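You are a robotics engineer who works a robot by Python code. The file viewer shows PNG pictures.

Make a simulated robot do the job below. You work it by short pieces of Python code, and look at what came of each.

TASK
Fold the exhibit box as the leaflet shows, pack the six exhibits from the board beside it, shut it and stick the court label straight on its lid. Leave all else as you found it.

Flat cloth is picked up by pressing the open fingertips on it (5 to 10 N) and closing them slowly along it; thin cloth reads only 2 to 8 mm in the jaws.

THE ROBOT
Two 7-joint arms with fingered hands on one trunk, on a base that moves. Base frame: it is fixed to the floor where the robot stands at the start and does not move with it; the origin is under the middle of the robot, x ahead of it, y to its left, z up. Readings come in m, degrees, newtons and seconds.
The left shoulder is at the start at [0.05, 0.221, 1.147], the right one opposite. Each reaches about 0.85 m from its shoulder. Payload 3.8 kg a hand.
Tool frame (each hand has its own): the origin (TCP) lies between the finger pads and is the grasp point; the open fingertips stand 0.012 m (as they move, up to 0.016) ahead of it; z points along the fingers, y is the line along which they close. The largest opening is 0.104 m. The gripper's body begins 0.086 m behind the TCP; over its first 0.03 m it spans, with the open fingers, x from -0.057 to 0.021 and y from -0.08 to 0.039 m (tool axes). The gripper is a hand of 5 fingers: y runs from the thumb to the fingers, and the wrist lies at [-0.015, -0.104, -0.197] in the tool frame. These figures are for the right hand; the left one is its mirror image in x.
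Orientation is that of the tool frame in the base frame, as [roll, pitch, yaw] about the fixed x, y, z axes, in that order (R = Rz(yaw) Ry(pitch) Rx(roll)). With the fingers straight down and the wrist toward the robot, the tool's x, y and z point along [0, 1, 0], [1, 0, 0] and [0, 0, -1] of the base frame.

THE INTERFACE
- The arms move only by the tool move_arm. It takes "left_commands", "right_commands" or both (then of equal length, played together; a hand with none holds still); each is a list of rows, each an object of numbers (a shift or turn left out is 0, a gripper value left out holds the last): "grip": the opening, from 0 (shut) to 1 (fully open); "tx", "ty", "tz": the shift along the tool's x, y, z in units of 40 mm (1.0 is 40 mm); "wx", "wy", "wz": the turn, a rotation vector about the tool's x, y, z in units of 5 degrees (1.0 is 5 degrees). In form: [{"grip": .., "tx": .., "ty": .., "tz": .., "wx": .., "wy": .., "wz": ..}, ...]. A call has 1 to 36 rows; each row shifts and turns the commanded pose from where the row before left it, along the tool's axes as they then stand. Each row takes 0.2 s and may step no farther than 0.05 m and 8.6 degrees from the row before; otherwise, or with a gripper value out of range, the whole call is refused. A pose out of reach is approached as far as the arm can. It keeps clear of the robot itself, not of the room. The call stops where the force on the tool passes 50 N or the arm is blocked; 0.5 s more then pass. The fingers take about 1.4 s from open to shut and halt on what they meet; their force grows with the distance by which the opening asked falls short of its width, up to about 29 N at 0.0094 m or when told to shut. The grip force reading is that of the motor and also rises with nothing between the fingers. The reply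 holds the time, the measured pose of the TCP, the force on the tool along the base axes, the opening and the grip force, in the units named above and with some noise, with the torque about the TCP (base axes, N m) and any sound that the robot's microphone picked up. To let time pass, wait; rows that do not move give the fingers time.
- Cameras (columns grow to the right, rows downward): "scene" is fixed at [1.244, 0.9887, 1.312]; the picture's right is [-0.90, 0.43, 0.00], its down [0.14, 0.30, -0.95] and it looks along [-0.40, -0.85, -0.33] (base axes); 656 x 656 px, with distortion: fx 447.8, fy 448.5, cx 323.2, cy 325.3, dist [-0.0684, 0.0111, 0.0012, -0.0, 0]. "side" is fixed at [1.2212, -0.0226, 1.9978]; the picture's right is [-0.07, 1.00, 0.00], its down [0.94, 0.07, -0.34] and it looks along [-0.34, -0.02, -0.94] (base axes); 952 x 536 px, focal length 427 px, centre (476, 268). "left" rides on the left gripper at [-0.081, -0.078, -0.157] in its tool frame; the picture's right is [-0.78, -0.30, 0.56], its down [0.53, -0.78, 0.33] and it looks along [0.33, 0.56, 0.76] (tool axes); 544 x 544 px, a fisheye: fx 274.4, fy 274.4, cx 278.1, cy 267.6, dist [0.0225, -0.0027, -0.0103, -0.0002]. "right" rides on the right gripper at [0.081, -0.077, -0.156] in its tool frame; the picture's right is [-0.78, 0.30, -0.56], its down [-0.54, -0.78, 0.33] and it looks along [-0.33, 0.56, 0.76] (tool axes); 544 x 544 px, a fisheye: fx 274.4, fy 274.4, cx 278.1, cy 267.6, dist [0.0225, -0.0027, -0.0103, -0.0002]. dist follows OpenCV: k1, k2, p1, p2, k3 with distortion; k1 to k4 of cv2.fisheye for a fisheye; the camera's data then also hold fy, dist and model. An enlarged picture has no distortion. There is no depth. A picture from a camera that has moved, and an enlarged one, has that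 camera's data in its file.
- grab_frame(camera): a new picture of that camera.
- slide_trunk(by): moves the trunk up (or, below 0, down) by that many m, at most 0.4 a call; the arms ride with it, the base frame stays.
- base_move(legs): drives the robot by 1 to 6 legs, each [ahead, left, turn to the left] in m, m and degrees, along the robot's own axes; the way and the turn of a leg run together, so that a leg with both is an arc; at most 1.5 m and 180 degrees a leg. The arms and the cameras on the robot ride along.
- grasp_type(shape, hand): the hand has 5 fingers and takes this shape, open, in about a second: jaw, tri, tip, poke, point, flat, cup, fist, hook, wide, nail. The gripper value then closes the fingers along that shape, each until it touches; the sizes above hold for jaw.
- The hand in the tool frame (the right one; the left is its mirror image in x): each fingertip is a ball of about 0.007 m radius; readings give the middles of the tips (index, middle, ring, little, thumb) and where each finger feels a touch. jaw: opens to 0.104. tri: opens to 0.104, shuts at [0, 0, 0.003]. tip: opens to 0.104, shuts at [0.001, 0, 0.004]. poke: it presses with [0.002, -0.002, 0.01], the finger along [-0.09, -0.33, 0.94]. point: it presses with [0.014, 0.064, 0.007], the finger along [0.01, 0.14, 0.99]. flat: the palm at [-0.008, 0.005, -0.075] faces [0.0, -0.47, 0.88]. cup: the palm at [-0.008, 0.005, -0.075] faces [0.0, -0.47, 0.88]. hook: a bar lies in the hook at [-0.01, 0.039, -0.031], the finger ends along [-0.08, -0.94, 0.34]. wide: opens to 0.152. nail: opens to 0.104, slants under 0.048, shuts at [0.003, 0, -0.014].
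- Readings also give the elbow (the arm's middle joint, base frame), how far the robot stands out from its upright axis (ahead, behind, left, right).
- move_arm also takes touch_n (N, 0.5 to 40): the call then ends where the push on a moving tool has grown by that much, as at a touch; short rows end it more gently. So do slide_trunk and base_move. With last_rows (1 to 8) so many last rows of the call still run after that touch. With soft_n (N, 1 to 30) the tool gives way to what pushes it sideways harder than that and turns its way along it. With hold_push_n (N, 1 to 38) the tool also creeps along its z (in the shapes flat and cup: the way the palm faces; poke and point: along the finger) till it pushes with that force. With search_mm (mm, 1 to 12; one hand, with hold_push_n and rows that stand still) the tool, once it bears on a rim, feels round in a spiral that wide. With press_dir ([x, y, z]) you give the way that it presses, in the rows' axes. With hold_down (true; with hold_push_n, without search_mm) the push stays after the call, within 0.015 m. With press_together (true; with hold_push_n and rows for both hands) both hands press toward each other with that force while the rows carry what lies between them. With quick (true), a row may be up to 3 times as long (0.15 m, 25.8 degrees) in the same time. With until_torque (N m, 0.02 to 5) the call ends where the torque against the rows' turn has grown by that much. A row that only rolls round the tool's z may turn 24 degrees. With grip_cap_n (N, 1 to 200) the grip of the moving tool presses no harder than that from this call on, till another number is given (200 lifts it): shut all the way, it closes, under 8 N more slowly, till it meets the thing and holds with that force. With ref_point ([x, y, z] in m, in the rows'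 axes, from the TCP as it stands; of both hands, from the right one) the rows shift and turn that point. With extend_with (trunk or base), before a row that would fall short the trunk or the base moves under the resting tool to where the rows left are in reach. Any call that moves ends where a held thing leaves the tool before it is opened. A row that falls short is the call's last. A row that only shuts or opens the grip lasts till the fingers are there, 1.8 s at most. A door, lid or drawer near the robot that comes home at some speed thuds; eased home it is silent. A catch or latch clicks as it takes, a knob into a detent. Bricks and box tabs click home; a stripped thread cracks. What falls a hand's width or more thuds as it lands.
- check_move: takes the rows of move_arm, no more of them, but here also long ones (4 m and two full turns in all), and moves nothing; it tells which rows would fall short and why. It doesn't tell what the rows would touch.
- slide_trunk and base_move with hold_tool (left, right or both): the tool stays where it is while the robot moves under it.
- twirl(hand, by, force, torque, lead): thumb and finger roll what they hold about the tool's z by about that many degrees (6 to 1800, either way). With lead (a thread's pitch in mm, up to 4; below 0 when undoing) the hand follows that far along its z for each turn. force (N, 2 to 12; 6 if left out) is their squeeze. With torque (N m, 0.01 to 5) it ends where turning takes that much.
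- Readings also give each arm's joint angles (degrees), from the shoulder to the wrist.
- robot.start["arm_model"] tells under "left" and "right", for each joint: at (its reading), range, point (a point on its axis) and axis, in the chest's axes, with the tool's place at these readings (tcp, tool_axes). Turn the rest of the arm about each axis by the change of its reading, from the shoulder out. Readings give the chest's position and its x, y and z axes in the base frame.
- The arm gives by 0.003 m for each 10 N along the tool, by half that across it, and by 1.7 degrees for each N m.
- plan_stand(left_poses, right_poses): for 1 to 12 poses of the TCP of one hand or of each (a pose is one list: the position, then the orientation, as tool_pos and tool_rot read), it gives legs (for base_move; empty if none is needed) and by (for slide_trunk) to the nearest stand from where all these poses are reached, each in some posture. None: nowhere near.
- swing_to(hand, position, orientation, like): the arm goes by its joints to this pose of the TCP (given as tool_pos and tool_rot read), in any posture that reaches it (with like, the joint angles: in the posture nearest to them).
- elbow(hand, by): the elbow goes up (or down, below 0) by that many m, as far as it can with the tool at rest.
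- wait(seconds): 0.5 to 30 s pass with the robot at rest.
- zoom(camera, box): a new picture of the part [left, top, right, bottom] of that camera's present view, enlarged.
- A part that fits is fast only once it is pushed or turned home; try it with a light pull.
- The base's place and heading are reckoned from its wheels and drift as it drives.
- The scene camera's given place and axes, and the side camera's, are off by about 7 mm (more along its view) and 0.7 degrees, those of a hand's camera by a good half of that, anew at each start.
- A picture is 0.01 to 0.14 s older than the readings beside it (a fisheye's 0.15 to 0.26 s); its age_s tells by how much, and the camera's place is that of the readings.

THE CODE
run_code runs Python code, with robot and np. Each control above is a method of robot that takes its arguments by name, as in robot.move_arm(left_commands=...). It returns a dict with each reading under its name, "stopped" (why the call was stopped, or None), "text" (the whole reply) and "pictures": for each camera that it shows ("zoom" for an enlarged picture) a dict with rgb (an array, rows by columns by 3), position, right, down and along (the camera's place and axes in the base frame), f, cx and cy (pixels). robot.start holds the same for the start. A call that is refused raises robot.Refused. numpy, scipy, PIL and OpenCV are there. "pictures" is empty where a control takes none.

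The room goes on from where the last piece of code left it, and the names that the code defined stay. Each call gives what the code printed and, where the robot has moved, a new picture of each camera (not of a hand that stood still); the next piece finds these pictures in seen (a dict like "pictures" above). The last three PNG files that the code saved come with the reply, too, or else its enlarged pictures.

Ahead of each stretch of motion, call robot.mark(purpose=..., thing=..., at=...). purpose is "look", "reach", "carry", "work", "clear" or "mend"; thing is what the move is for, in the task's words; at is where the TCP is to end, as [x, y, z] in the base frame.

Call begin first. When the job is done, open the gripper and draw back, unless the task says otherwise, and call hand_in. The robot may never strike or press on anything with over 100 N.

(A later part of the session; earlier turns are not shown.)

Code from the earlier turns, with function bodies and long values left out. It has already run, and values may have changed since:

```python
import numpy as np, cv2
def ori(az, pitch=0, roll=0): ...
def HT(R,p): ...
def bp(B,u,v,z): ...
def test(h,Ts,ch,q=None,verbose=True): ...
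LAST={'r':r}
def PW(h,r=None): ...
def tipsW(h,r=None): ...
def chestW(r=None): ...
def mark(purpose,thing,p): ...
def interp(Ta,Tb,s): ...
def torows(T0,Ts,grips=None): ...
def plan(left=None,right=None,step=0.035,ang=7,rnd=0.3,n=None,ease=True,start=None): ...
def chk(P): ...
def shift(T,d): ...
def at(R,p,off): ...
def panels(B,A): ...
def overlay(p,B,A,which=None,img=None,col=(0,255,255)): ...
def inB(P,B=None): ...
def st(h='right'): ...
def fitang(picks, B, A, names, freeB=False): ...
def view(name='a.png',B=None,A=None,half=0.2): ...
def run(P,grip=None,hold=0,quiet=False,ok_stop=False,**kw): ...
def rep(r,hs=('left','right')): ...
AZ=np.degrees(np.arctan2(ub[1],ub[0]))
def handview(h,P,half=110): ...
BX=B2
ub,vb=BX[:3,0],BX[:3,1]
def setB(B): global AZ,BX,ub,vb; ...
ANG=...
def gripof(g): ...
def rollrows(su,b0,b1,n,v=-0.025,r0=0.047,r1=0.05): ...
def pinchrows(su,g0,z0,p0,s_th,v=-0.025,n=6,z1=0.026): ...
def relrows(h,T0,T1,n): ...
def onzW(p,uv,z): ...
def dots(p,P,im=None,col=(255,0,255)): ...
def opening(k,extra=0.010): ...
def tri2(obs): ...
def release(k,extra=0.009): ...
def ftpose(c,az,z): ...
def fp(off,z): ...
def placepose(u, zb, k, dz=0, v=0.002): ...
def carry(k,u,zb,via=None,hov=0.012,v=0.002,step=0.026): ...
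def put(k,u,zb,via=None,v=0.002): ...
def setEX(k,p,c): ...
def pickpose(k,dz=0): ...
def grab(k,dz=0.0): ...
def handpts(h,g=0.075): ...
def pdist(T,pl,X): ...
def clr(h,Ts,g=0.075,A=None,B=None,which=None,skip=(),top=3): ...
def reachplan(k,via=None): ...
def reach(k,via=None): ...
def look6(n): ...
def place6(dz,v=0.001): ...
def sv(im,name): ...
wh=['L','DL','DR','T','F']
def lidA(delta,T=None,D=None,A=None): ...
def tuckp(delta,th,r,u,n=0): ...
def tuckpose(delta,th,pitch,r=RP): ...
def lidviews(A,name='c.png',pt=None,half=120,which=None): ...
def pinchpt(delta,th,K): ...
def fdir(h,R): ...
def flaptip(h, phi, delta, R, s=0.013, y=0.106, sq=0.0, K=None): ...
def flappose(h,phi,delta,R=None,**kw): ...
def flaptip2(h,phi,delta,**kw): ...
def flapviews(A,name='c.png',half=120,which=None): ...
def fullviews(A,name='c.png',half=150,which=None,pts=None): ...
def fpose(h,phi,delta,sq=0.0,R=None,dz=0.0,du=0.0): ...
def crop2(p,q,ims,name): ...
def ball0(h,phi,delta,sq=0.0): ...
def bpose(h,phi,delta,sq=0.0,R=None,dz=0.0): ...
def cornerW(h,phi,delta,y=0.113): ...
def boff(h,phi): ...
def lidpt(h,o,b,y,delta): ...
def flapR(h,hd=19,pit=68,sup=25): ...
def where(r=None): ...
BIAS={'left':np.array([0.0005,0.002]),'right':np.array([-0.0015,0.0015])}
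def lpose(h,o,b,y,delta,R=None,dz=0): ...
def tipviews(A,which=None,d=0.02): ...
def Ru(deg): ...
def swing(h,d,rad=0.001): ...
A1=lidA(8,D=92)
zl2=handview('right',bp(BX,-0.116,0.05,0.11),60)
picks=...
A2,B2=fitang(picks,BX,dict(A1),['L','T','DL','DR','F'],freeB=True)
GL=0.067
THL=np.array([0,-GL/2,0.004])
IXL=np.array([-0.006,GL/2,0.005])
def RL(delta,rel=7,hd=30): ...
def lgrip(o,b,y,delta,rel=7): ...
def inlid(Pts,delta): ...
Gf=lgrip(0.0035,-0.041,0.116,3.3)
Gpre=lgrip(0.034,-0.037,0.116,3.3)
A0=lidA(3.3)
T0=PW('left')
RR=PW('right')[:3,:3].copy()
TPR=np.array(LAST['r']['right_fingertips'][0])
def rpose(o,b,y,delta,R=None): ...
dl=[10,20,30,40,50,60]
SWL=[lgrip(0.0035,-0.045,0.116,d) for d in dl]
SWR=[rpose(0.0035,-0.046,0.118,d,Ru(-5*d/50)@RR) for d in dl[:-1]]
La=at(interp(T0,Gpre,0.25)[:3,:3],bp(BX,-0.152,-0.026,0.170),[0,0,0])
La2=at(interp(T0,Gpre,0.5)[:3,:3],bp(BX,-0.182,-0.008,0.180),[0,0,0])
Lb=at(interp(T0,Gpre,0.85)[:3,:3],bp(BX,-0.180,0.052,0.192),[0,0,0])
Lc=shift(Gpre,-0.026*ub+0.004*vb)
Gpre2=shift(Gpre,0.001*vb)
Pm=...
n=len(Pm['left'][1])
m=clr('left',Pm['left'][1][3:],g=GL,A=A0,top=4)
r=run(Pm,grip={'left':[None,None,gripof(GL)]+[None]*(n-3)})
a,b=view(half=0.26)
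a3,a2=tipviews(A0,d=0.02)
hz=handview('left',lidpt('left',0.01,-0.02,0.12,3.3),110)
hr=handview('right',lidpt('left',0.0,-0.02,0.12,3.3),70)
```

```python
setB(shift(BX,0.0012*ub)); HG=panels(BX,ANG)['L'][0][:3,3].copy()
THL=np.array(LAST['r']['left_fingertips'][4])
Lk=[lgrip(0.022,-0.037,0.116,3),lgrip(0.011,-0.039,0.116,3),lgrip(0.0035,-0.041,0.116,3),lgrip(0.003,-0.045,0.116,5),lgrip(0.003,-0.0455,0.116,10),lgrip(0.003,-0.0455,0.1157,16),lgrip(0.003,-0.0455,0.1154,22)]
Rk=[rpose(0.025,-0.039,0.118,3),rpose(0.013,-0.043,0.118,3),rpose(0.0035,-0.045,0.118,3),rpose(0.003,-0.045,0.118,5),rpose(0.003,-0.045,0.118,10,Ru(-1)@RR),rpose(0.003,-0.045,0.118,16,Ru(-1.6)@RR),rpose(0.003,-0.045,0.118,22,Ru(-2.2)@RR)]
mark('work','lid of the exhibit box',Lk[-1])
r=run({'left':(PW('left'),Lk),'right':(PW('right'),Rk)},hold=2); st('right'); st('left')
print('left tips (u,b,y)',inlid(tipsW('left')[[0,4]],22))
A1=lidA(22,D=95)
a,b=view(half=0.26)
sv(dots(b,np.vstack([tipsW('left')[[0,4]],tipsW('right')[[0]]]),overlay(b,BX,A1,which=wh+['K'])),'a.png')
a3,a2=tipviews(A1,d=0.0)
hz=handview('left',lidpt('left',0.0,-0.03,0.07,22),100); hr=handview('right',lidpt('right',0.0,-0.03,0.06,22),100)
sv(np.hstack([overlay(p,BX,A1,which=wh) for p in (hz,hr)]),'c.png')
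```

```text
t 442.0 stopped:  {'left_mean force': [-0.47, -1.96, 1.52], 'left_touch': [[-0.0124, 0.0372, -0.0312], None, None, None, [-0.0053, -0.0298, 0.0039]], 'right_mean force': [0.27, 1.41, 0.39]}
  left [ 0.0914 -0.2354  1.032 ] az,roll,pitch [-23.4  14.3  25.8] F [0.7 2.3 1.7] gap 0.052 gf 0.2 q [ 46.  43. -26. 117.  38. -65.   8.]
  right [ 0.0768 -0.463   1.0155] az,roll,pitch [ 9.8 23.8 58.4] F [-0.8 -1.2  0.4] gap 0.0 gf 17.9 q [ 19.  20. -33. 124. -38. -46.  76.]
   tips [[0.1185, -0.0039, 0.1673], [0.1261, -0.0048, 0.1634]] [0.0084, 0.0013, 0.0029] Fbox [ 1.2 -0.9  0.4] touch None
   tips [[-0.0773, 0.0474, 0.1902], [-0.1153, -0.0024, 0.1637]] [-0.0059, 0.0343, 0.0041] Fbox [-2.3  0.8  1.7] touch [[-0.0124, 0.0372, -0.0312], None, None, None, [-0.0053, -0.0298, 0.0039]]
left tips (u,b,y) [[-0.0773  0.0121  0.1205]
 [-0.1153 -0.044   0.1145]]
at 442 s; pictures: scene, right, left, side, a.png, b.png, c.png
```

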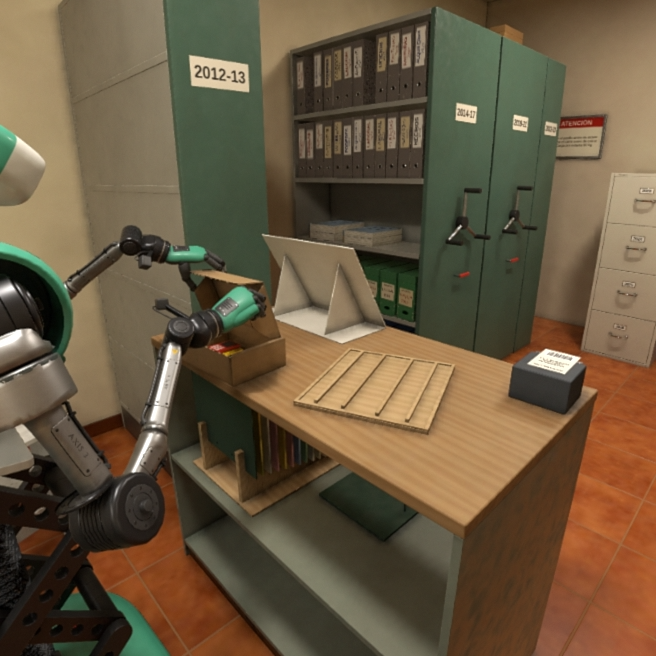

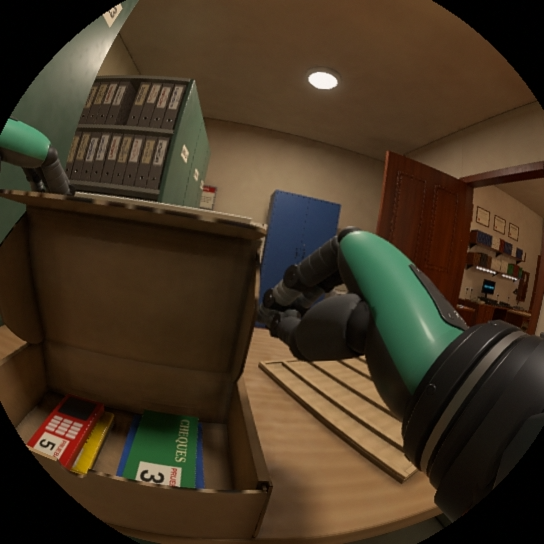

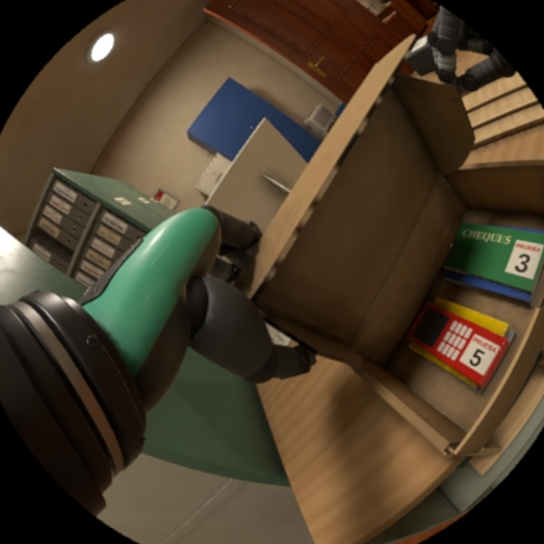

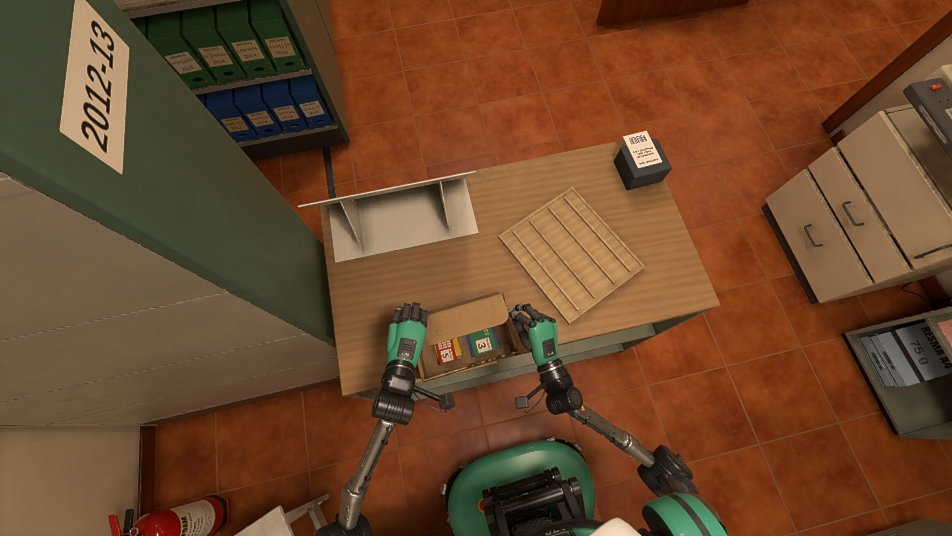

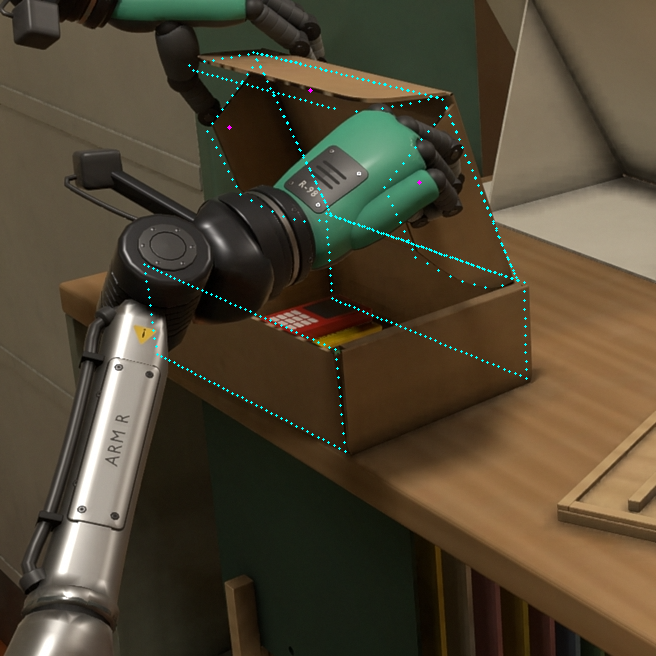

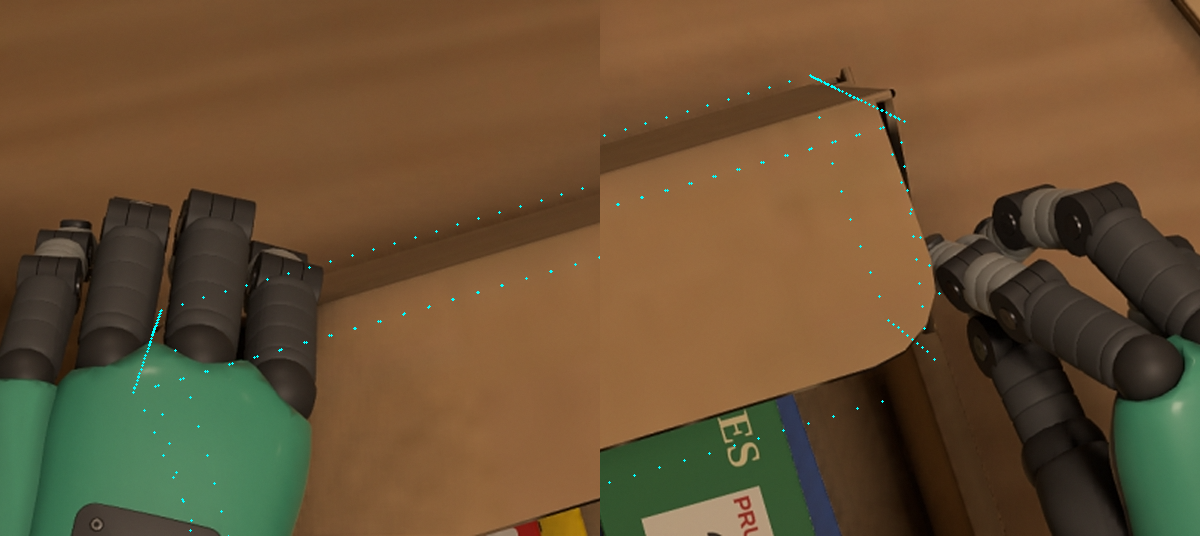

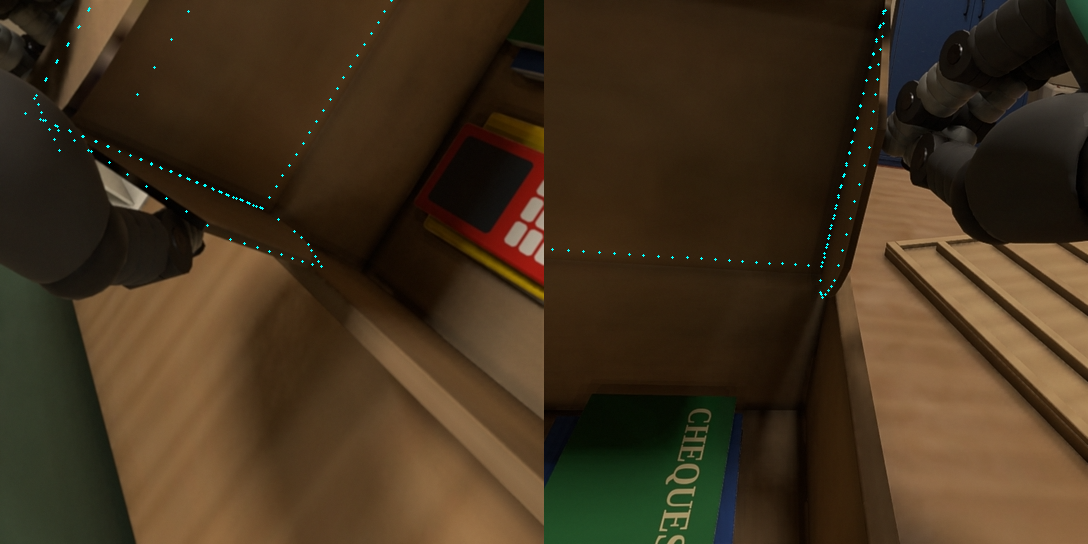

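```python
dl=[27,33,39,44.5,48.5]
Lk=[lgrip(0.003,-0.0455,0.1152,d) for d in dl]
Rk=[rpose(0.002,-0.045,0.118,d-x,Ru(-0.1*d)@RR) for d,x in zip(dl,[1,1.5,1.5,1.5,1.5])]
mark('work','lid of the exhibit box',Lk[-1])
r=run({'left':(PW('left'),Lk),'right':(PW('right'),Rk)},hold=2); st('right'); st('left')
print('left tips (u,b,y)',inlid(tipsW('left')[[0,4]],47))
A1=lidA(47,D=94)
a,b=view(half=0.26)
sv(dots(b,np.vstack([tipsW('left')[[0,4]],tipsW('right')[[0]]]),overlay(b,BX,A1,which=wh+['K'])),'a.png')
sv(overlay(a,BX,A1,which=wh+['K']),'b.png')
hz=handview('left',lidpt('left',0.0,-0.05,0.08,47),100); hr=handview('right',lidpt('right',0.0,-0.05,0.08,47),100)
sv(np.hstack([p['rgb'] for p in (hz,hr)]),'c.png')
```

```text
t 443.4 stopped:  {'left_mean force': [0.81, -2.52, 2.72], 'left_touch': [[-0.0112, 0.0368, -0.0325], None, None, None, [-0.0109, -0.0214, -0.068]], 'right_mean force': [-0.19, 1.76, -0.25]}
  left [ 0.0474 -0.2391  0.9929] az,roll,pitch [-14.5  24.   51.9] F [-0.3  2.6  3.2] gap 0.052 gf 0.0 q [ 10.  42. -16. 131.  -2. -33.  19.]
  right [ 0.0413 -0.4612  0.9692] az,roll,pitch [ 9.  24.4 55.6] F [-0.3 -1.8  0.1] gap 0.0 gf 18.0 q [ 10.  22. -34. 127. -44. -44.  80.]
   tips [[0.1146, -0.0391, 0.1209], [0.1236, -0.0397, 0.1173]] [0.0084, 0.0013, 0.0029] Fbox [ 1.8 -0.4  0.1] touch None
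   tips [[-0.0761, -0.0037, 0.1605], [-0.1156, -0.0364, 0.1157]] [-0.0067, 0.0336, 0.0046] Fbox [-2.7 -0.1  3.2] touch [[-0.0112, 0.0368, -0.0325], None, None, None, [-0.0109, -0.0214, -0.068]]
left tips (u,b,y) [[-0.0761  0.0053  0.1212]
 [-0.1156 -0.0497  0.1145]]
at 443 s; pictures: scene, right, left, side, a.png, b.png, c.png
```

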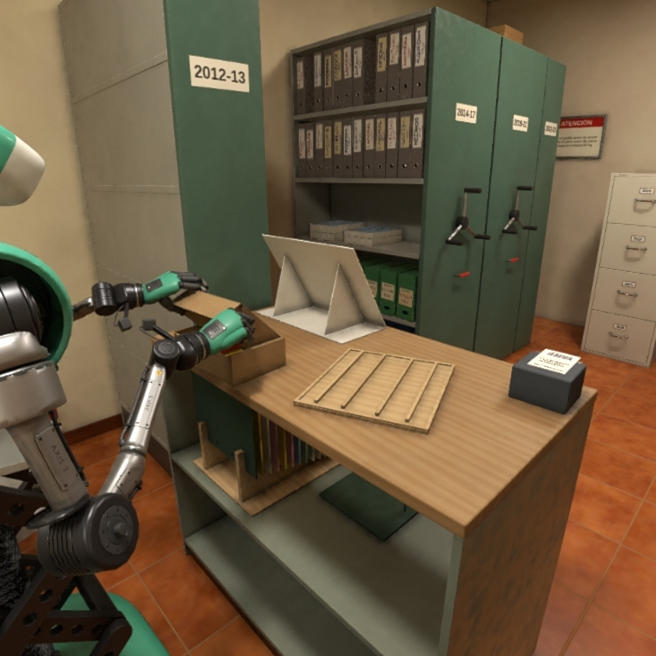

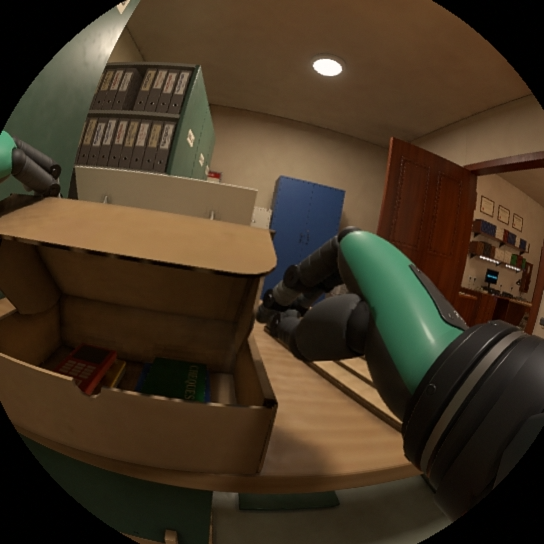

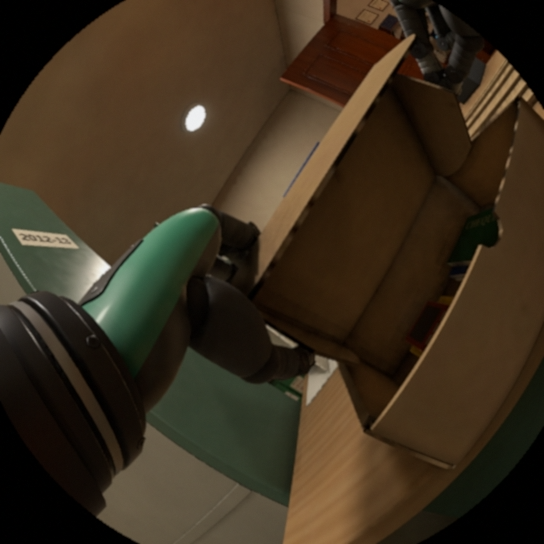

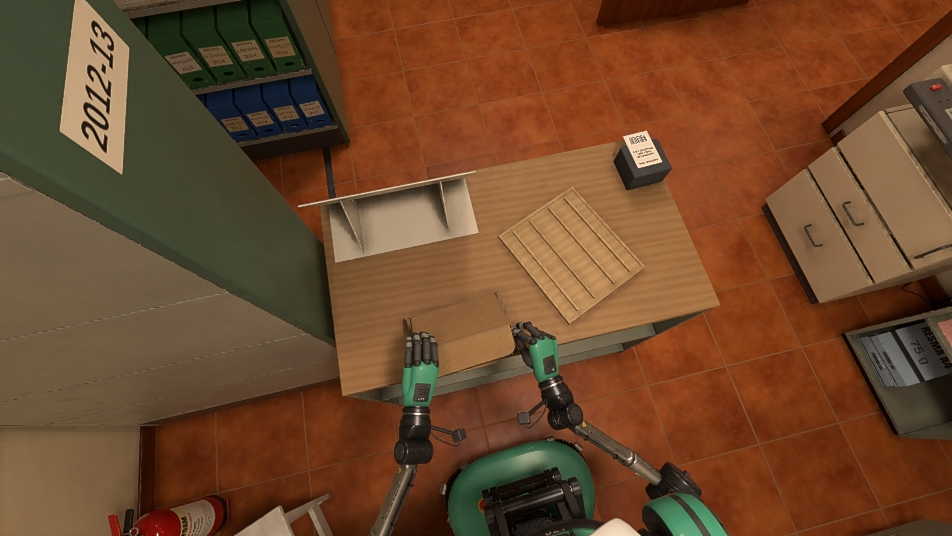

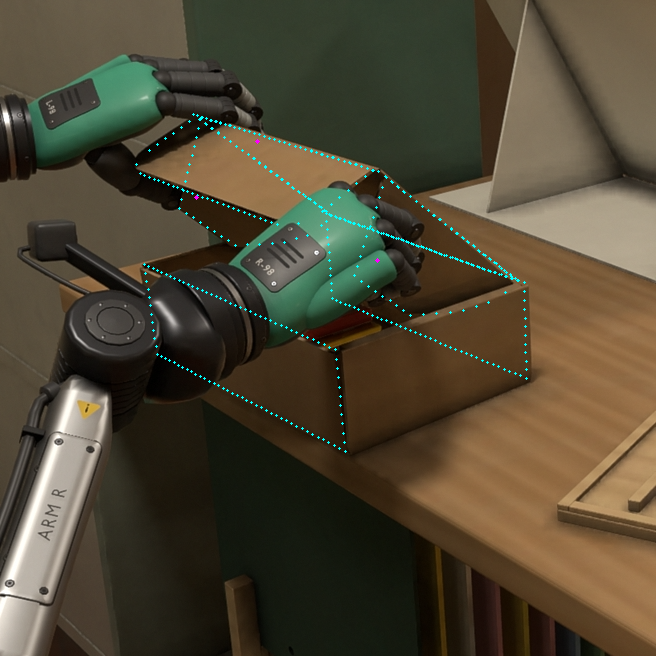

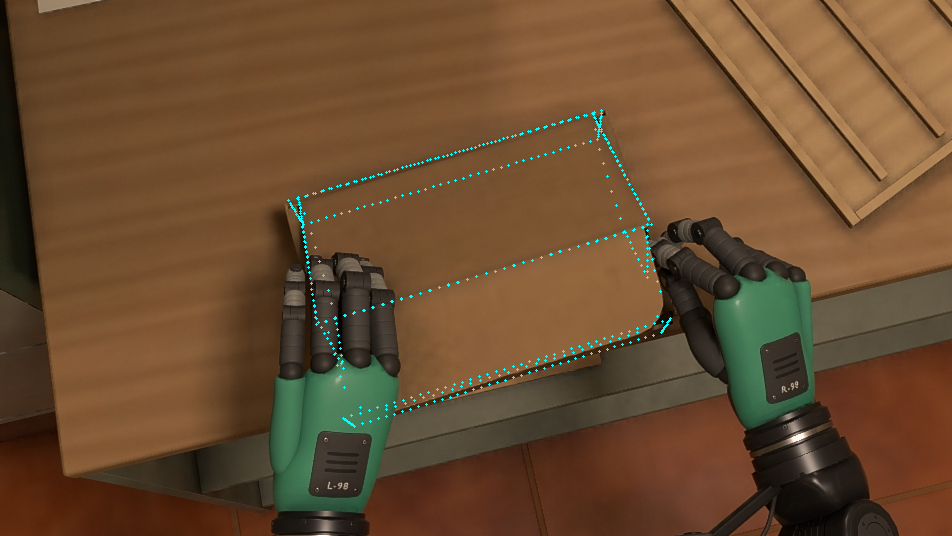

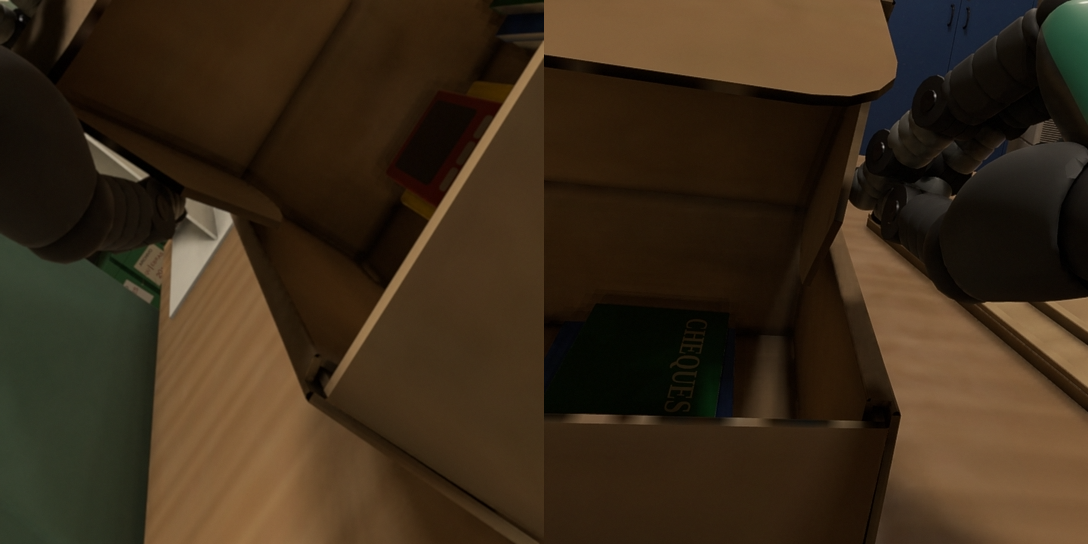

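```python
IXL=np.array(LAST['r']['left_fingertips'][0]); print(np.round(LAST['r']['right_fingertips'],4))
def lidtop(u,y,delta,b=0.007): return (panels(BX,lidA(delta))['L'][0]@[y,-u,-b,1])[:3]
RLF=ori(AZ-50,15); T0=PW('left')
def lroll(f,y,delta,b=0.007): return at(interp(T0,HT(RLF,[0,0,0]),f)[:3,:3],lidtop(-0.077,y,delta,b),IXL)
nB=12; fs=np.linspace(0,1,nB+1)[1:]; fs=0.5*fs+0.5*(1-np.cos(np.pi*fs))/2
dB=47.5+(61-47.5)*fs
Lk=[lroll(f,0.121-0.009*f,d,0.0055+0.001*f) for f,d in zip(fs,dB)]
AB=[lidA(d,D=90) for d in dB]
clr('left',Lk,g=0.068,A=AB,top=7)
RT=ori(AZ+6,50); TR0=PW('right')
TPM=np.array(LAST['r']['right_fingertips'])[[0,1]].mean(0)
def rk(f,u,v,z,off=TPR): return at(interp(TR0,HT(RT,[0,0,0]),f)[:3,:3],bp(BX,u,v,z),off)
Pr=plan(right=[rk(0.1,0.138,-0.055,0.128),rk(0.45,0.138,-0.125,0.152),rk(0.85,0.055,-0.14,0.158),rk(1,0.0,-0.111,0.143,TPM)],n=nB)
clr('right',Pr['right'][1],g=0.012,A=AB,top=4)
PB={'left':(T0,Lk),'right':Pr['right']}; chk(PB)
def handgap(P,gl=0.068,gr=0.012):
    nl,Pl,Rl=handpts('left',gl); nr,Pr_,Rr=handpts('right',gr); out=[]
    for Tl,Tr in zip(P['left'][1],P['right'][1]):
        Xl=Pl@Tl[:3,:3].T+Tl[:3,3]; Xr=Pr_@Tr[:3,:3].T+Tr[:3,3]
        D=np.linalg.norm(Xl[:,None]-Xr[None],axis=2)-Rl[:,None]-Rr[None]; i,j=np.unravel_index(D.argmin(),D.shape); out.append((round(float(D.min()),3),nl[i],nr[j]))
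    return min(out)
print(handgap(PB)); print(np.round(inB(np.array([T[:3,3]+T[:3,:3]@THL for T in Lk])),3))
print(max(np.abs([r_['wx'],r_['wy'],r_['wz']]).max() for r_ in torows(T0,Lk)))
```

```text
[[ 0.0084  0.0013  0.0029]
 [-0.0093  0.0028  0.0015]
 [-0.0247 -0.0044 -0.0652]
 [-0.0371 -0.0056 -0.0702]
 [-0.0012  0.0007  0.0015]]
left clear: [(('ttip', 'DR'), -0.008, 0), (('itip', 'L'), -0.004, 0), (('ipip', 'L'), -0.003, 0), (('ipip', 'T'), -0.003, 0), (('mtip', 'L'), 0.004, 11), (('tmid', 'T'), 0.006, 3), (('mpip', 'L'), 0.01, 0)]
right clear: [(('itip', 'DL'), 0.004, 0), (('ttip', 'DL'), 0.006, 0), (('ttip', 'T'), 0.016, 11), (('mtip', 'T'), 0.018, 11)]
left: every row is in reach
left fingertips at the last pose, as now bent (base frame): [[1.005, -0.158, 0.986], [0.996, -0.172, 0.986], [0.986, -0.186, 0.989], [0.98, -0.199, 1.002], [1.056, -0.198, 0.97]]
right: right hand would fall short: row 5 (row 5: joint 4 at its end (1 is at the shoulder); short by 0.011 m and 2.0 degrees; another posture of the arm reaches the last pose; with extend_with the robot looks for a place from which the rows are in reach)
right fingertips at the last pose, as now bent (base frame): [[1.079, -0.062, 0.994], [1.071, -0.044, 0.996], [1.116, -0.009, 1.034], [1.116, 0.004, 1.035], [1.077, -0.052, 0.995]]
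(0.102, 'itip', 'itip')
[[-0.117 -0.039  0.115]
 [-0.118 -0.04   0.115]
 [-0.119 -0.043  0.116]
 [-0.121 -0.045  0.116]
 [-0.122 -0.047  0.116]
 [-0.124 -0.048  0.117]
 [-0.126 -0.05   0.117]
 [-0.127 -0.05   0.117]
 [-0.129 -0.051  0.118]
 [-0.13  -0.051  0.118]
 [-0.131 -0.051  0.118]
 [-0.132 -0.051  0.119]]
0.7932824119134703
at 443 s; pictures: scene, side
```

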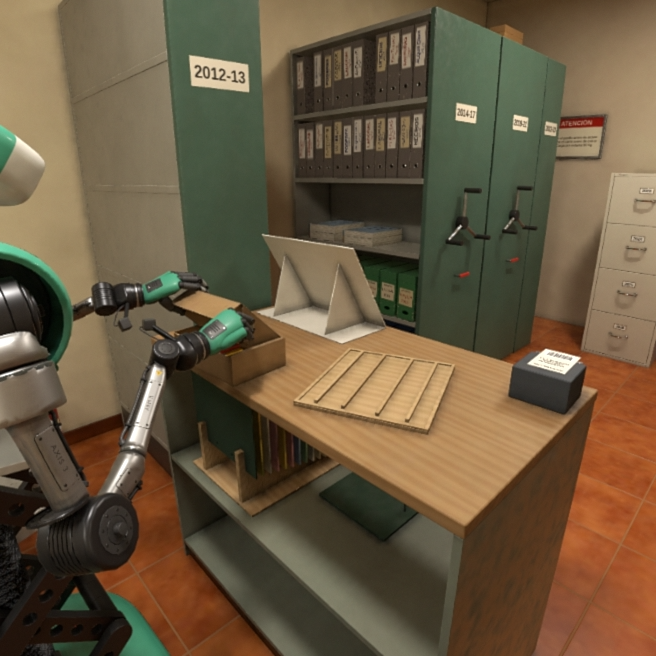

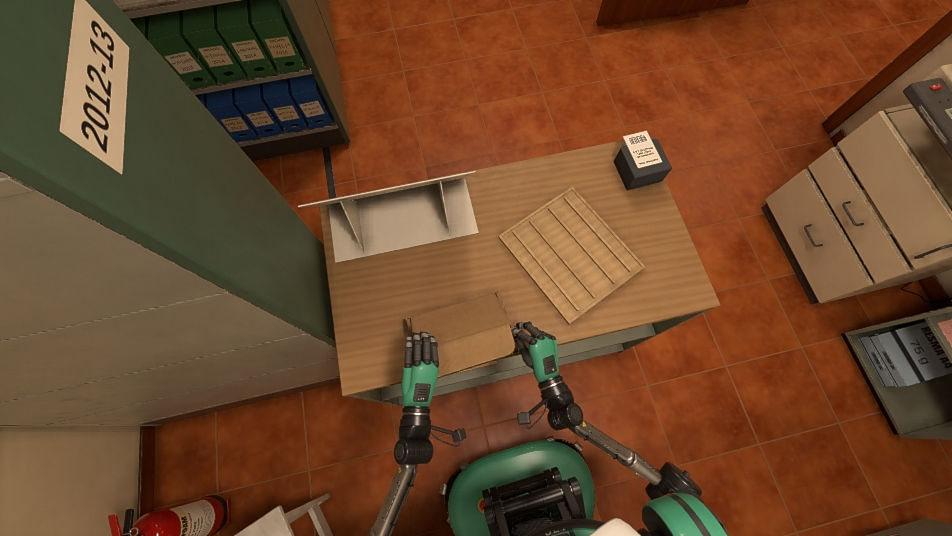

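```python
RT=ori(AZ+8,54)
Pr=plan(right=[rk(0.05,0.137,-0.046,0.134),rk(0.2,0.134,-0.075,0.172),rk(0.6,0.065,-0.100,0.178),rk(1,0.0,-0.109,0.146,TPM)],n=nB)
clr('right',Pr['right'][1],g=0.012,A=AB,top=5)
PB={'left':(T0,Lk),'right':Pr['right']}; chk({'right':PB['right']}); print(handgap(PB))
test('right',Pr['right'][1][1::2],chestW(),np.array(LAST['r']['right_joint angles']));
```

```text
right clear: [(('itip', 'DL'), 0.004, 0), (('ttip', 'DL'), 0.006, 0), (('ttip', 'T'), 0.01, 4), (('itip', 'T'), 0.013, 3), (('mtip', 'T'), 0.018, 4)]
right: every row is in reach
right fingertips at the last pose, as now bent (base frame): [[1.077, -0.062, 0.997], [1.069, -0.045, 0.999], [1.115, -0.007, 1.033], [1.115, 0.006, 1.034], [1.075, -0.053, 0.998]]
(0.101, 'itip', 'itip')
r err 0.0000 [ 16.  35. -38. 132. -40. -52.  86.] marg 12 el [-0.37 -0.8   0.91] wr [-0.18 -0.54  1.01]
r err 0.0000 [ 20.  36. -42. 138. -37. -59.  79.] marg 6 el [-0.35 -0.8   0.91] wr [-0.21 -0.53  1.04]
r err 0.0000 [ 23.  30. -48. 139. -39. -65.  69.] marg 5 el [-0.34 -0.77  0.9 ] wr [-0.23 -0.5   1.05]
r err 0.0000 [ 24.  22. -54. 136. -44. -67.  62.] marg 8 el [-0.33 -0.73  0.89] wr [-0.24 -0.46  1.05]
r err 0.0000 [ 25.  16. -58. 131. -49. -68.  58.] marg 13 el [-0.33 -0.7   0.88] wr [-0.25 -0.42  1.04]
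r err 0.0000 [ 25.  13. -61. 127. -52. -68.  56.] marg 17 el [-0.33 -0.68  0.88] wr [-0.25 -0.4   1.03]
at 443 s; pictures: scene, side
```

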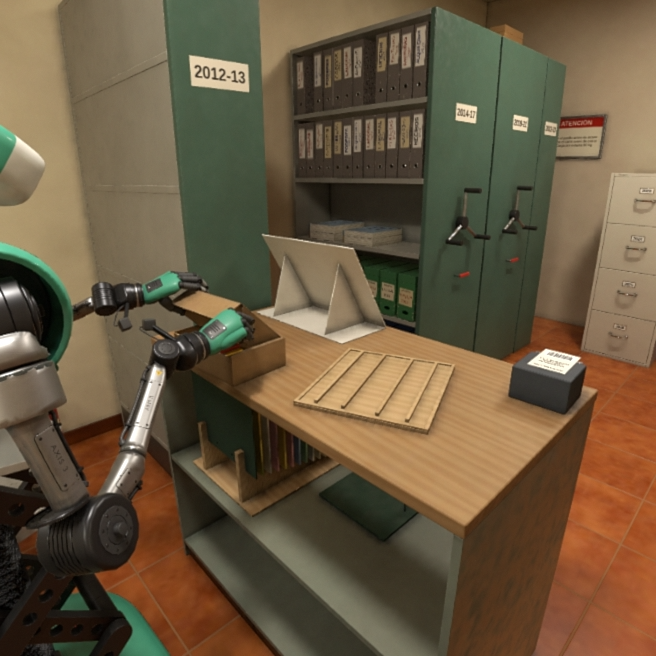

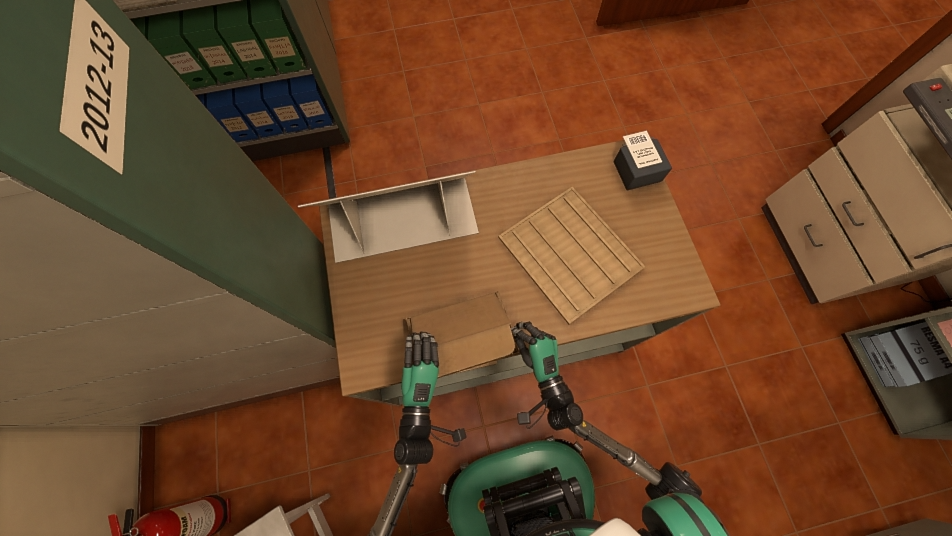

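```python
mark('work','lid of the exhibit box',PB['right'][1][-1])
r=run(PB,hold=2); st('right'); st('left')
print('left tips (u,b,y)',inlid(tipsW('left')[[0,1,4]],61))
A1=lidA(61,D=90)
a,b=view(half=0.22)
sv(dots(b,np.vstack([tipsW('left')[[0,4]],tipsW('right')[[0]]]),overlay(b,BX,A1,which=wh+['K'])),'a.png')
sv(overlay(a,BX,A1,which=wh+['K']),'b.png')
hz=handview('left',bp(BX,-0.06,-0.07,0.11),120); hr=handview('right',bp(BX,0,-0.08,0.11),150)
sv(np.hstack([overlay(p,BX,A1,which=['T','F']) for p in (hz,hr)]),'c.png')
```

```text
t 446.5 stopped:  {'left_mean force': [-0.73, -0.28, 2.38], 'left_touch': [[-0.0092, 0.0329, 0.0116], None, None, None, None], 'right_mean force': [0.06, -0.21, -0.06]}
  left [ 0.0389 -0.2305  0.981 ] az,roll,pitch [-46.3   0.   14.8] F [1.4 0.8 2.8] gap 0.0507 gf 0.0 q [ 51.  57. -34. 108.  83. -60. -15.]
  right [-0.0365 -0.3412  0.9966] az,roll,pitch [11.6  0.1 53.7] F [-0.2  0.1 -0.4] gap 0.0 gf 17.9 q [ 21.  10. -59. 127. -53. -66.  53.]
   tips [[-0.0105, -0.1101, 0.1447], [-0.0017, -0.1104, 0.1453]] [0.0084, 0.0013, 0.0029] Fbox [-0.2 -0.2 -0.4] touch None
   tips [[-0.0788, -0.0141, 0.1336], [-0.131, -0.0495, 0.1182]] [-0.0065, 0.0322, 0.0046] Fbox [-0.7  1.5  2.8] touch [[-0.0092, 0.0329, 0.0116], None, None, None, None]
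left tips (u,b,y) [[-0.0788  0.0059  0.1123]
 [-0.0895  0.0137  0.1003]
 [-0.131  -0.0247  0.1359]]
at 446 s; pictures: scene, right, left, side, a.png, b.png, c.png
```

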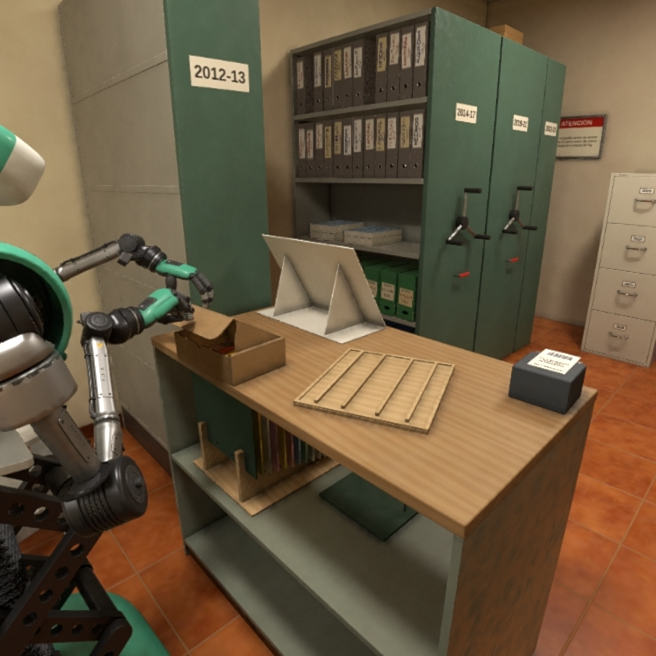

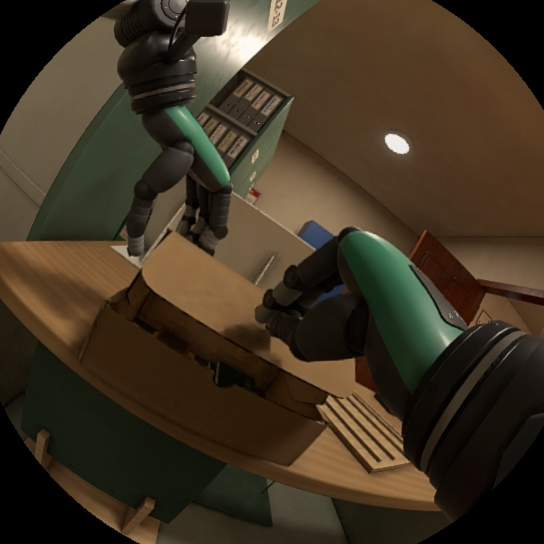

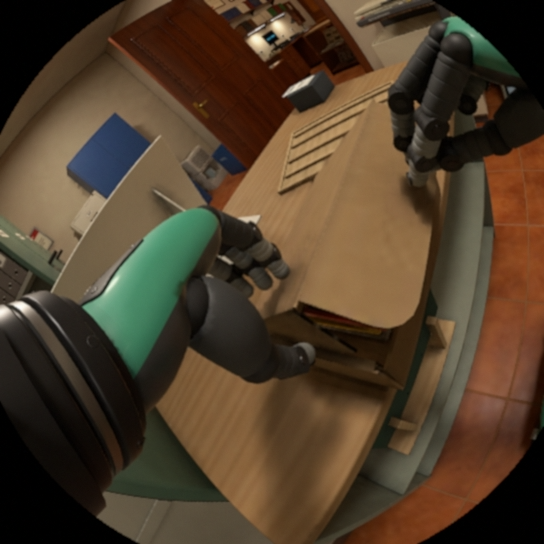

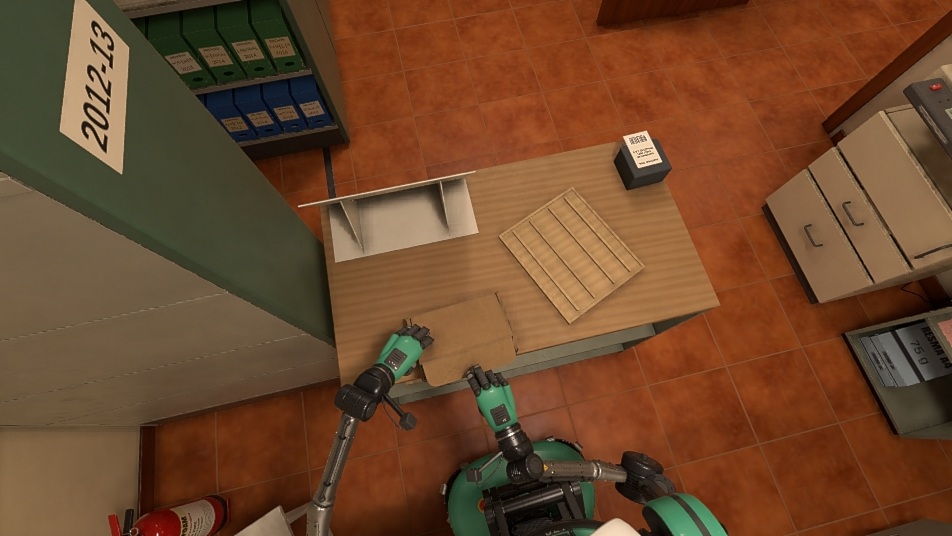

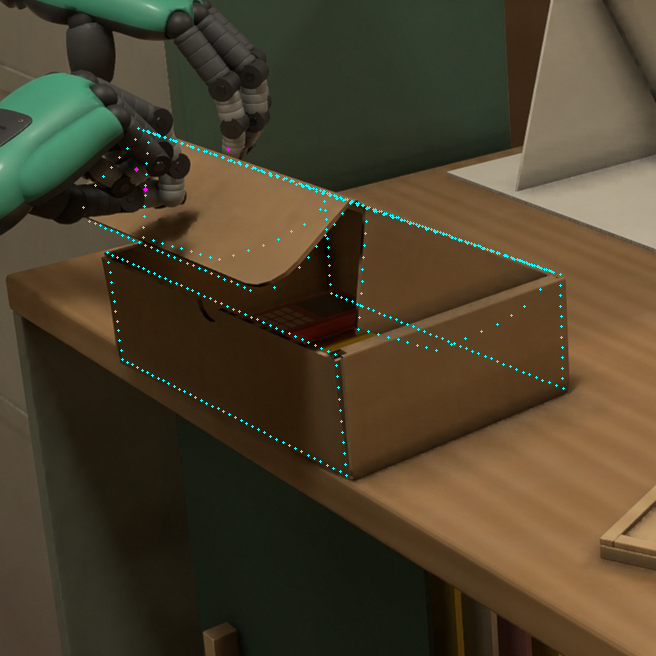

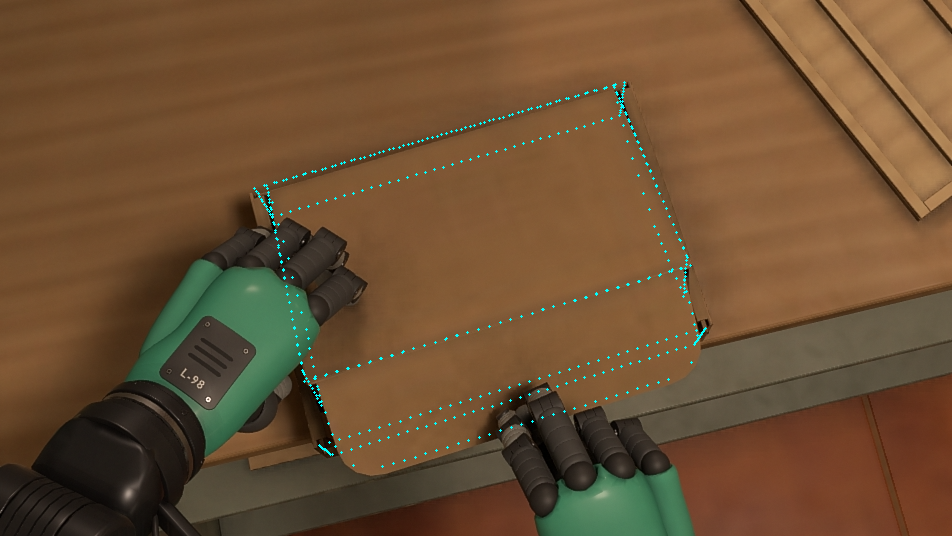

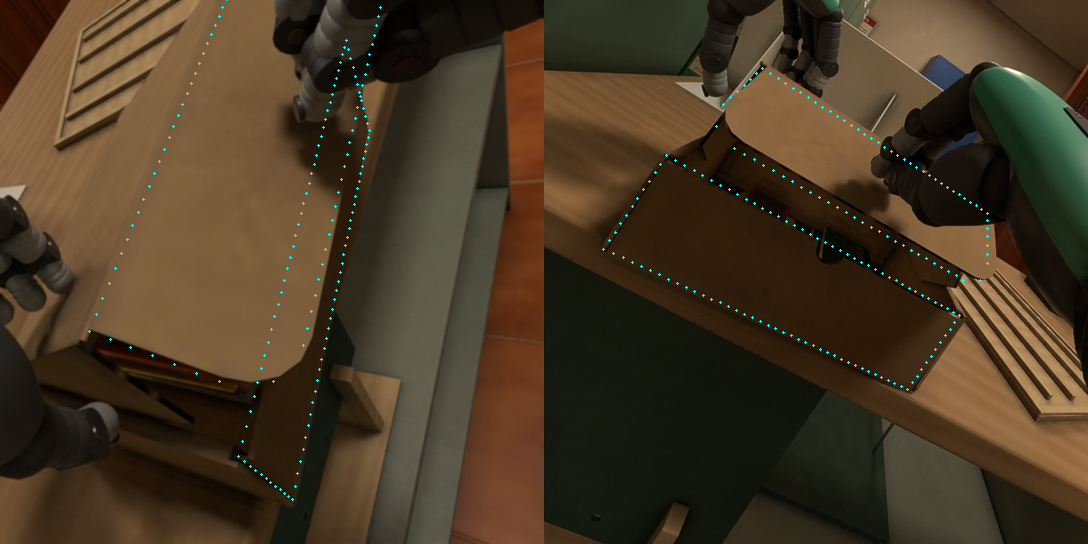

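```python
TPMID=np.array(LAST['r']['right_fingertips'][1])
def tpush(delta,th,r,c=0.0,R=None):
    Tt=panels(BX,lidA(delta,T=th))['T'][0]
    return at(RT if R is None else R,(Tt@[r,-0.008,-(0.0095-c),1])[:3]-0.001*vb,TPMID)
seq=[(62,0.049,-0.002),(68,0.0485,0.0),(76,0.0475,0.0005),(84,0.0465,0.001),(92,0.045,0.0015),(99,0.044,0.002),(103,0.0435,0.002),(105,0.043,0.002)]
Rk=[tpush(61,t,r_,c) for t,r_,c in seq]
print(np.round(inB(np.array([T[:3,3]+T[:3,:3]@TPMID for T in Rk])),4))
clr('right',Rk,g=0.012,A=[lidA(61,T=t,D=90) for t,_,_ in seq],top=6); chk({'right':(PW('right'),Rk)})
mark('work','tuck flap of the exhibit box',Rk[-1])
r=run({'right':(PW('right'),Rk)},hold=2); st('right'); st('left')
A1=lidA(61,D=90,T=105)
a,b=view(half=0.2)
sv(dots(b,np.vstack([tipsW('left')[[0,4]],tipsW('right')[[1]]]),overlay(b,BX,A1,which=wh+['K'])),'a.png')
sv(overlay(a,BX,A1,which=['F','L']),'b.png')
hz=handview('left',bp(BX,-0.06,-0.075,0.09),70); hr=handview('right',bp(BX,0,-0.08,0.10),150)
sv(np.hstack([overlay(p,BX,A1,which=['T']) for p in (hz,hr)]),'c.png')
```

```text
[[ 0.008  -0.1031  0.1323]
 [ 0.008  -0.0994  0.1262]
 [ 0.008  -0.0947  0.1208]
 [ 0.008  -0.0893  0.1162]
 [ 0.008  -0.0833  0.1129]
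 [ 0.008  -0.0778  0.1106]
 [ 0.008  -0.0749  0.1096]
 [ 0.008  -0.0734  0.1095]]
right clear: [(('mtip', 'T'), -0.005, 7), (('rtip', 'T'), -0.004, 7), (('ttip', 'T'), -0.004, 1), (('itip', 'T'), -0.002, 7), (('ltip', 'T'), 0.009, 7), (('ttip', 'F'), 0.018, 7)]
right: every row is in reach
right fingertips at the last pose, as now bent (base frame): [[1.044, -0.072, 0.959], [1.036, -0.054, 0.962], [1.082, -0.016, 0.995], [1.082, -0.003, 0.996], [1.042, -0.063, 0.961]]
t 448.7 stopped:  {'left_mean force': [-0.27, -0.27, 0.81], 'left_touch': [[-0.0085, 0.0344, 0.011], None, None, None, None], 'right_mean force': [2.38, 1.46, 1.49]}
  right [-0.0026 -0.3428  0.9599] az,roll,pitch [11.2  0.  54.2] F [-2.6 -0.1  1.4] gap 0.0 gf 18.3 q [ 22.  12. -56. 119. -54. -59.  60.]
   tips [[-0.0074, -0.0766, 0.1066], [0.0028, -0.0762, 0.109]] [0.0091, -0.0001, 0.0035] Fbox [-0.1 -2.6  1.4] touch None
   tips [[-0.0776, -0.0121, 0.1339], [-0.1307, -0.05, 0.118]] [-0.0051, 0.0345, 0.0046] Fbox [-0.3  0.9  1.3] touch [[-0.0085, 0.0344, 0.011], None, None, None, None]
at 449 s; pictures: scene, right, side, a.png, b.png, c.png
```

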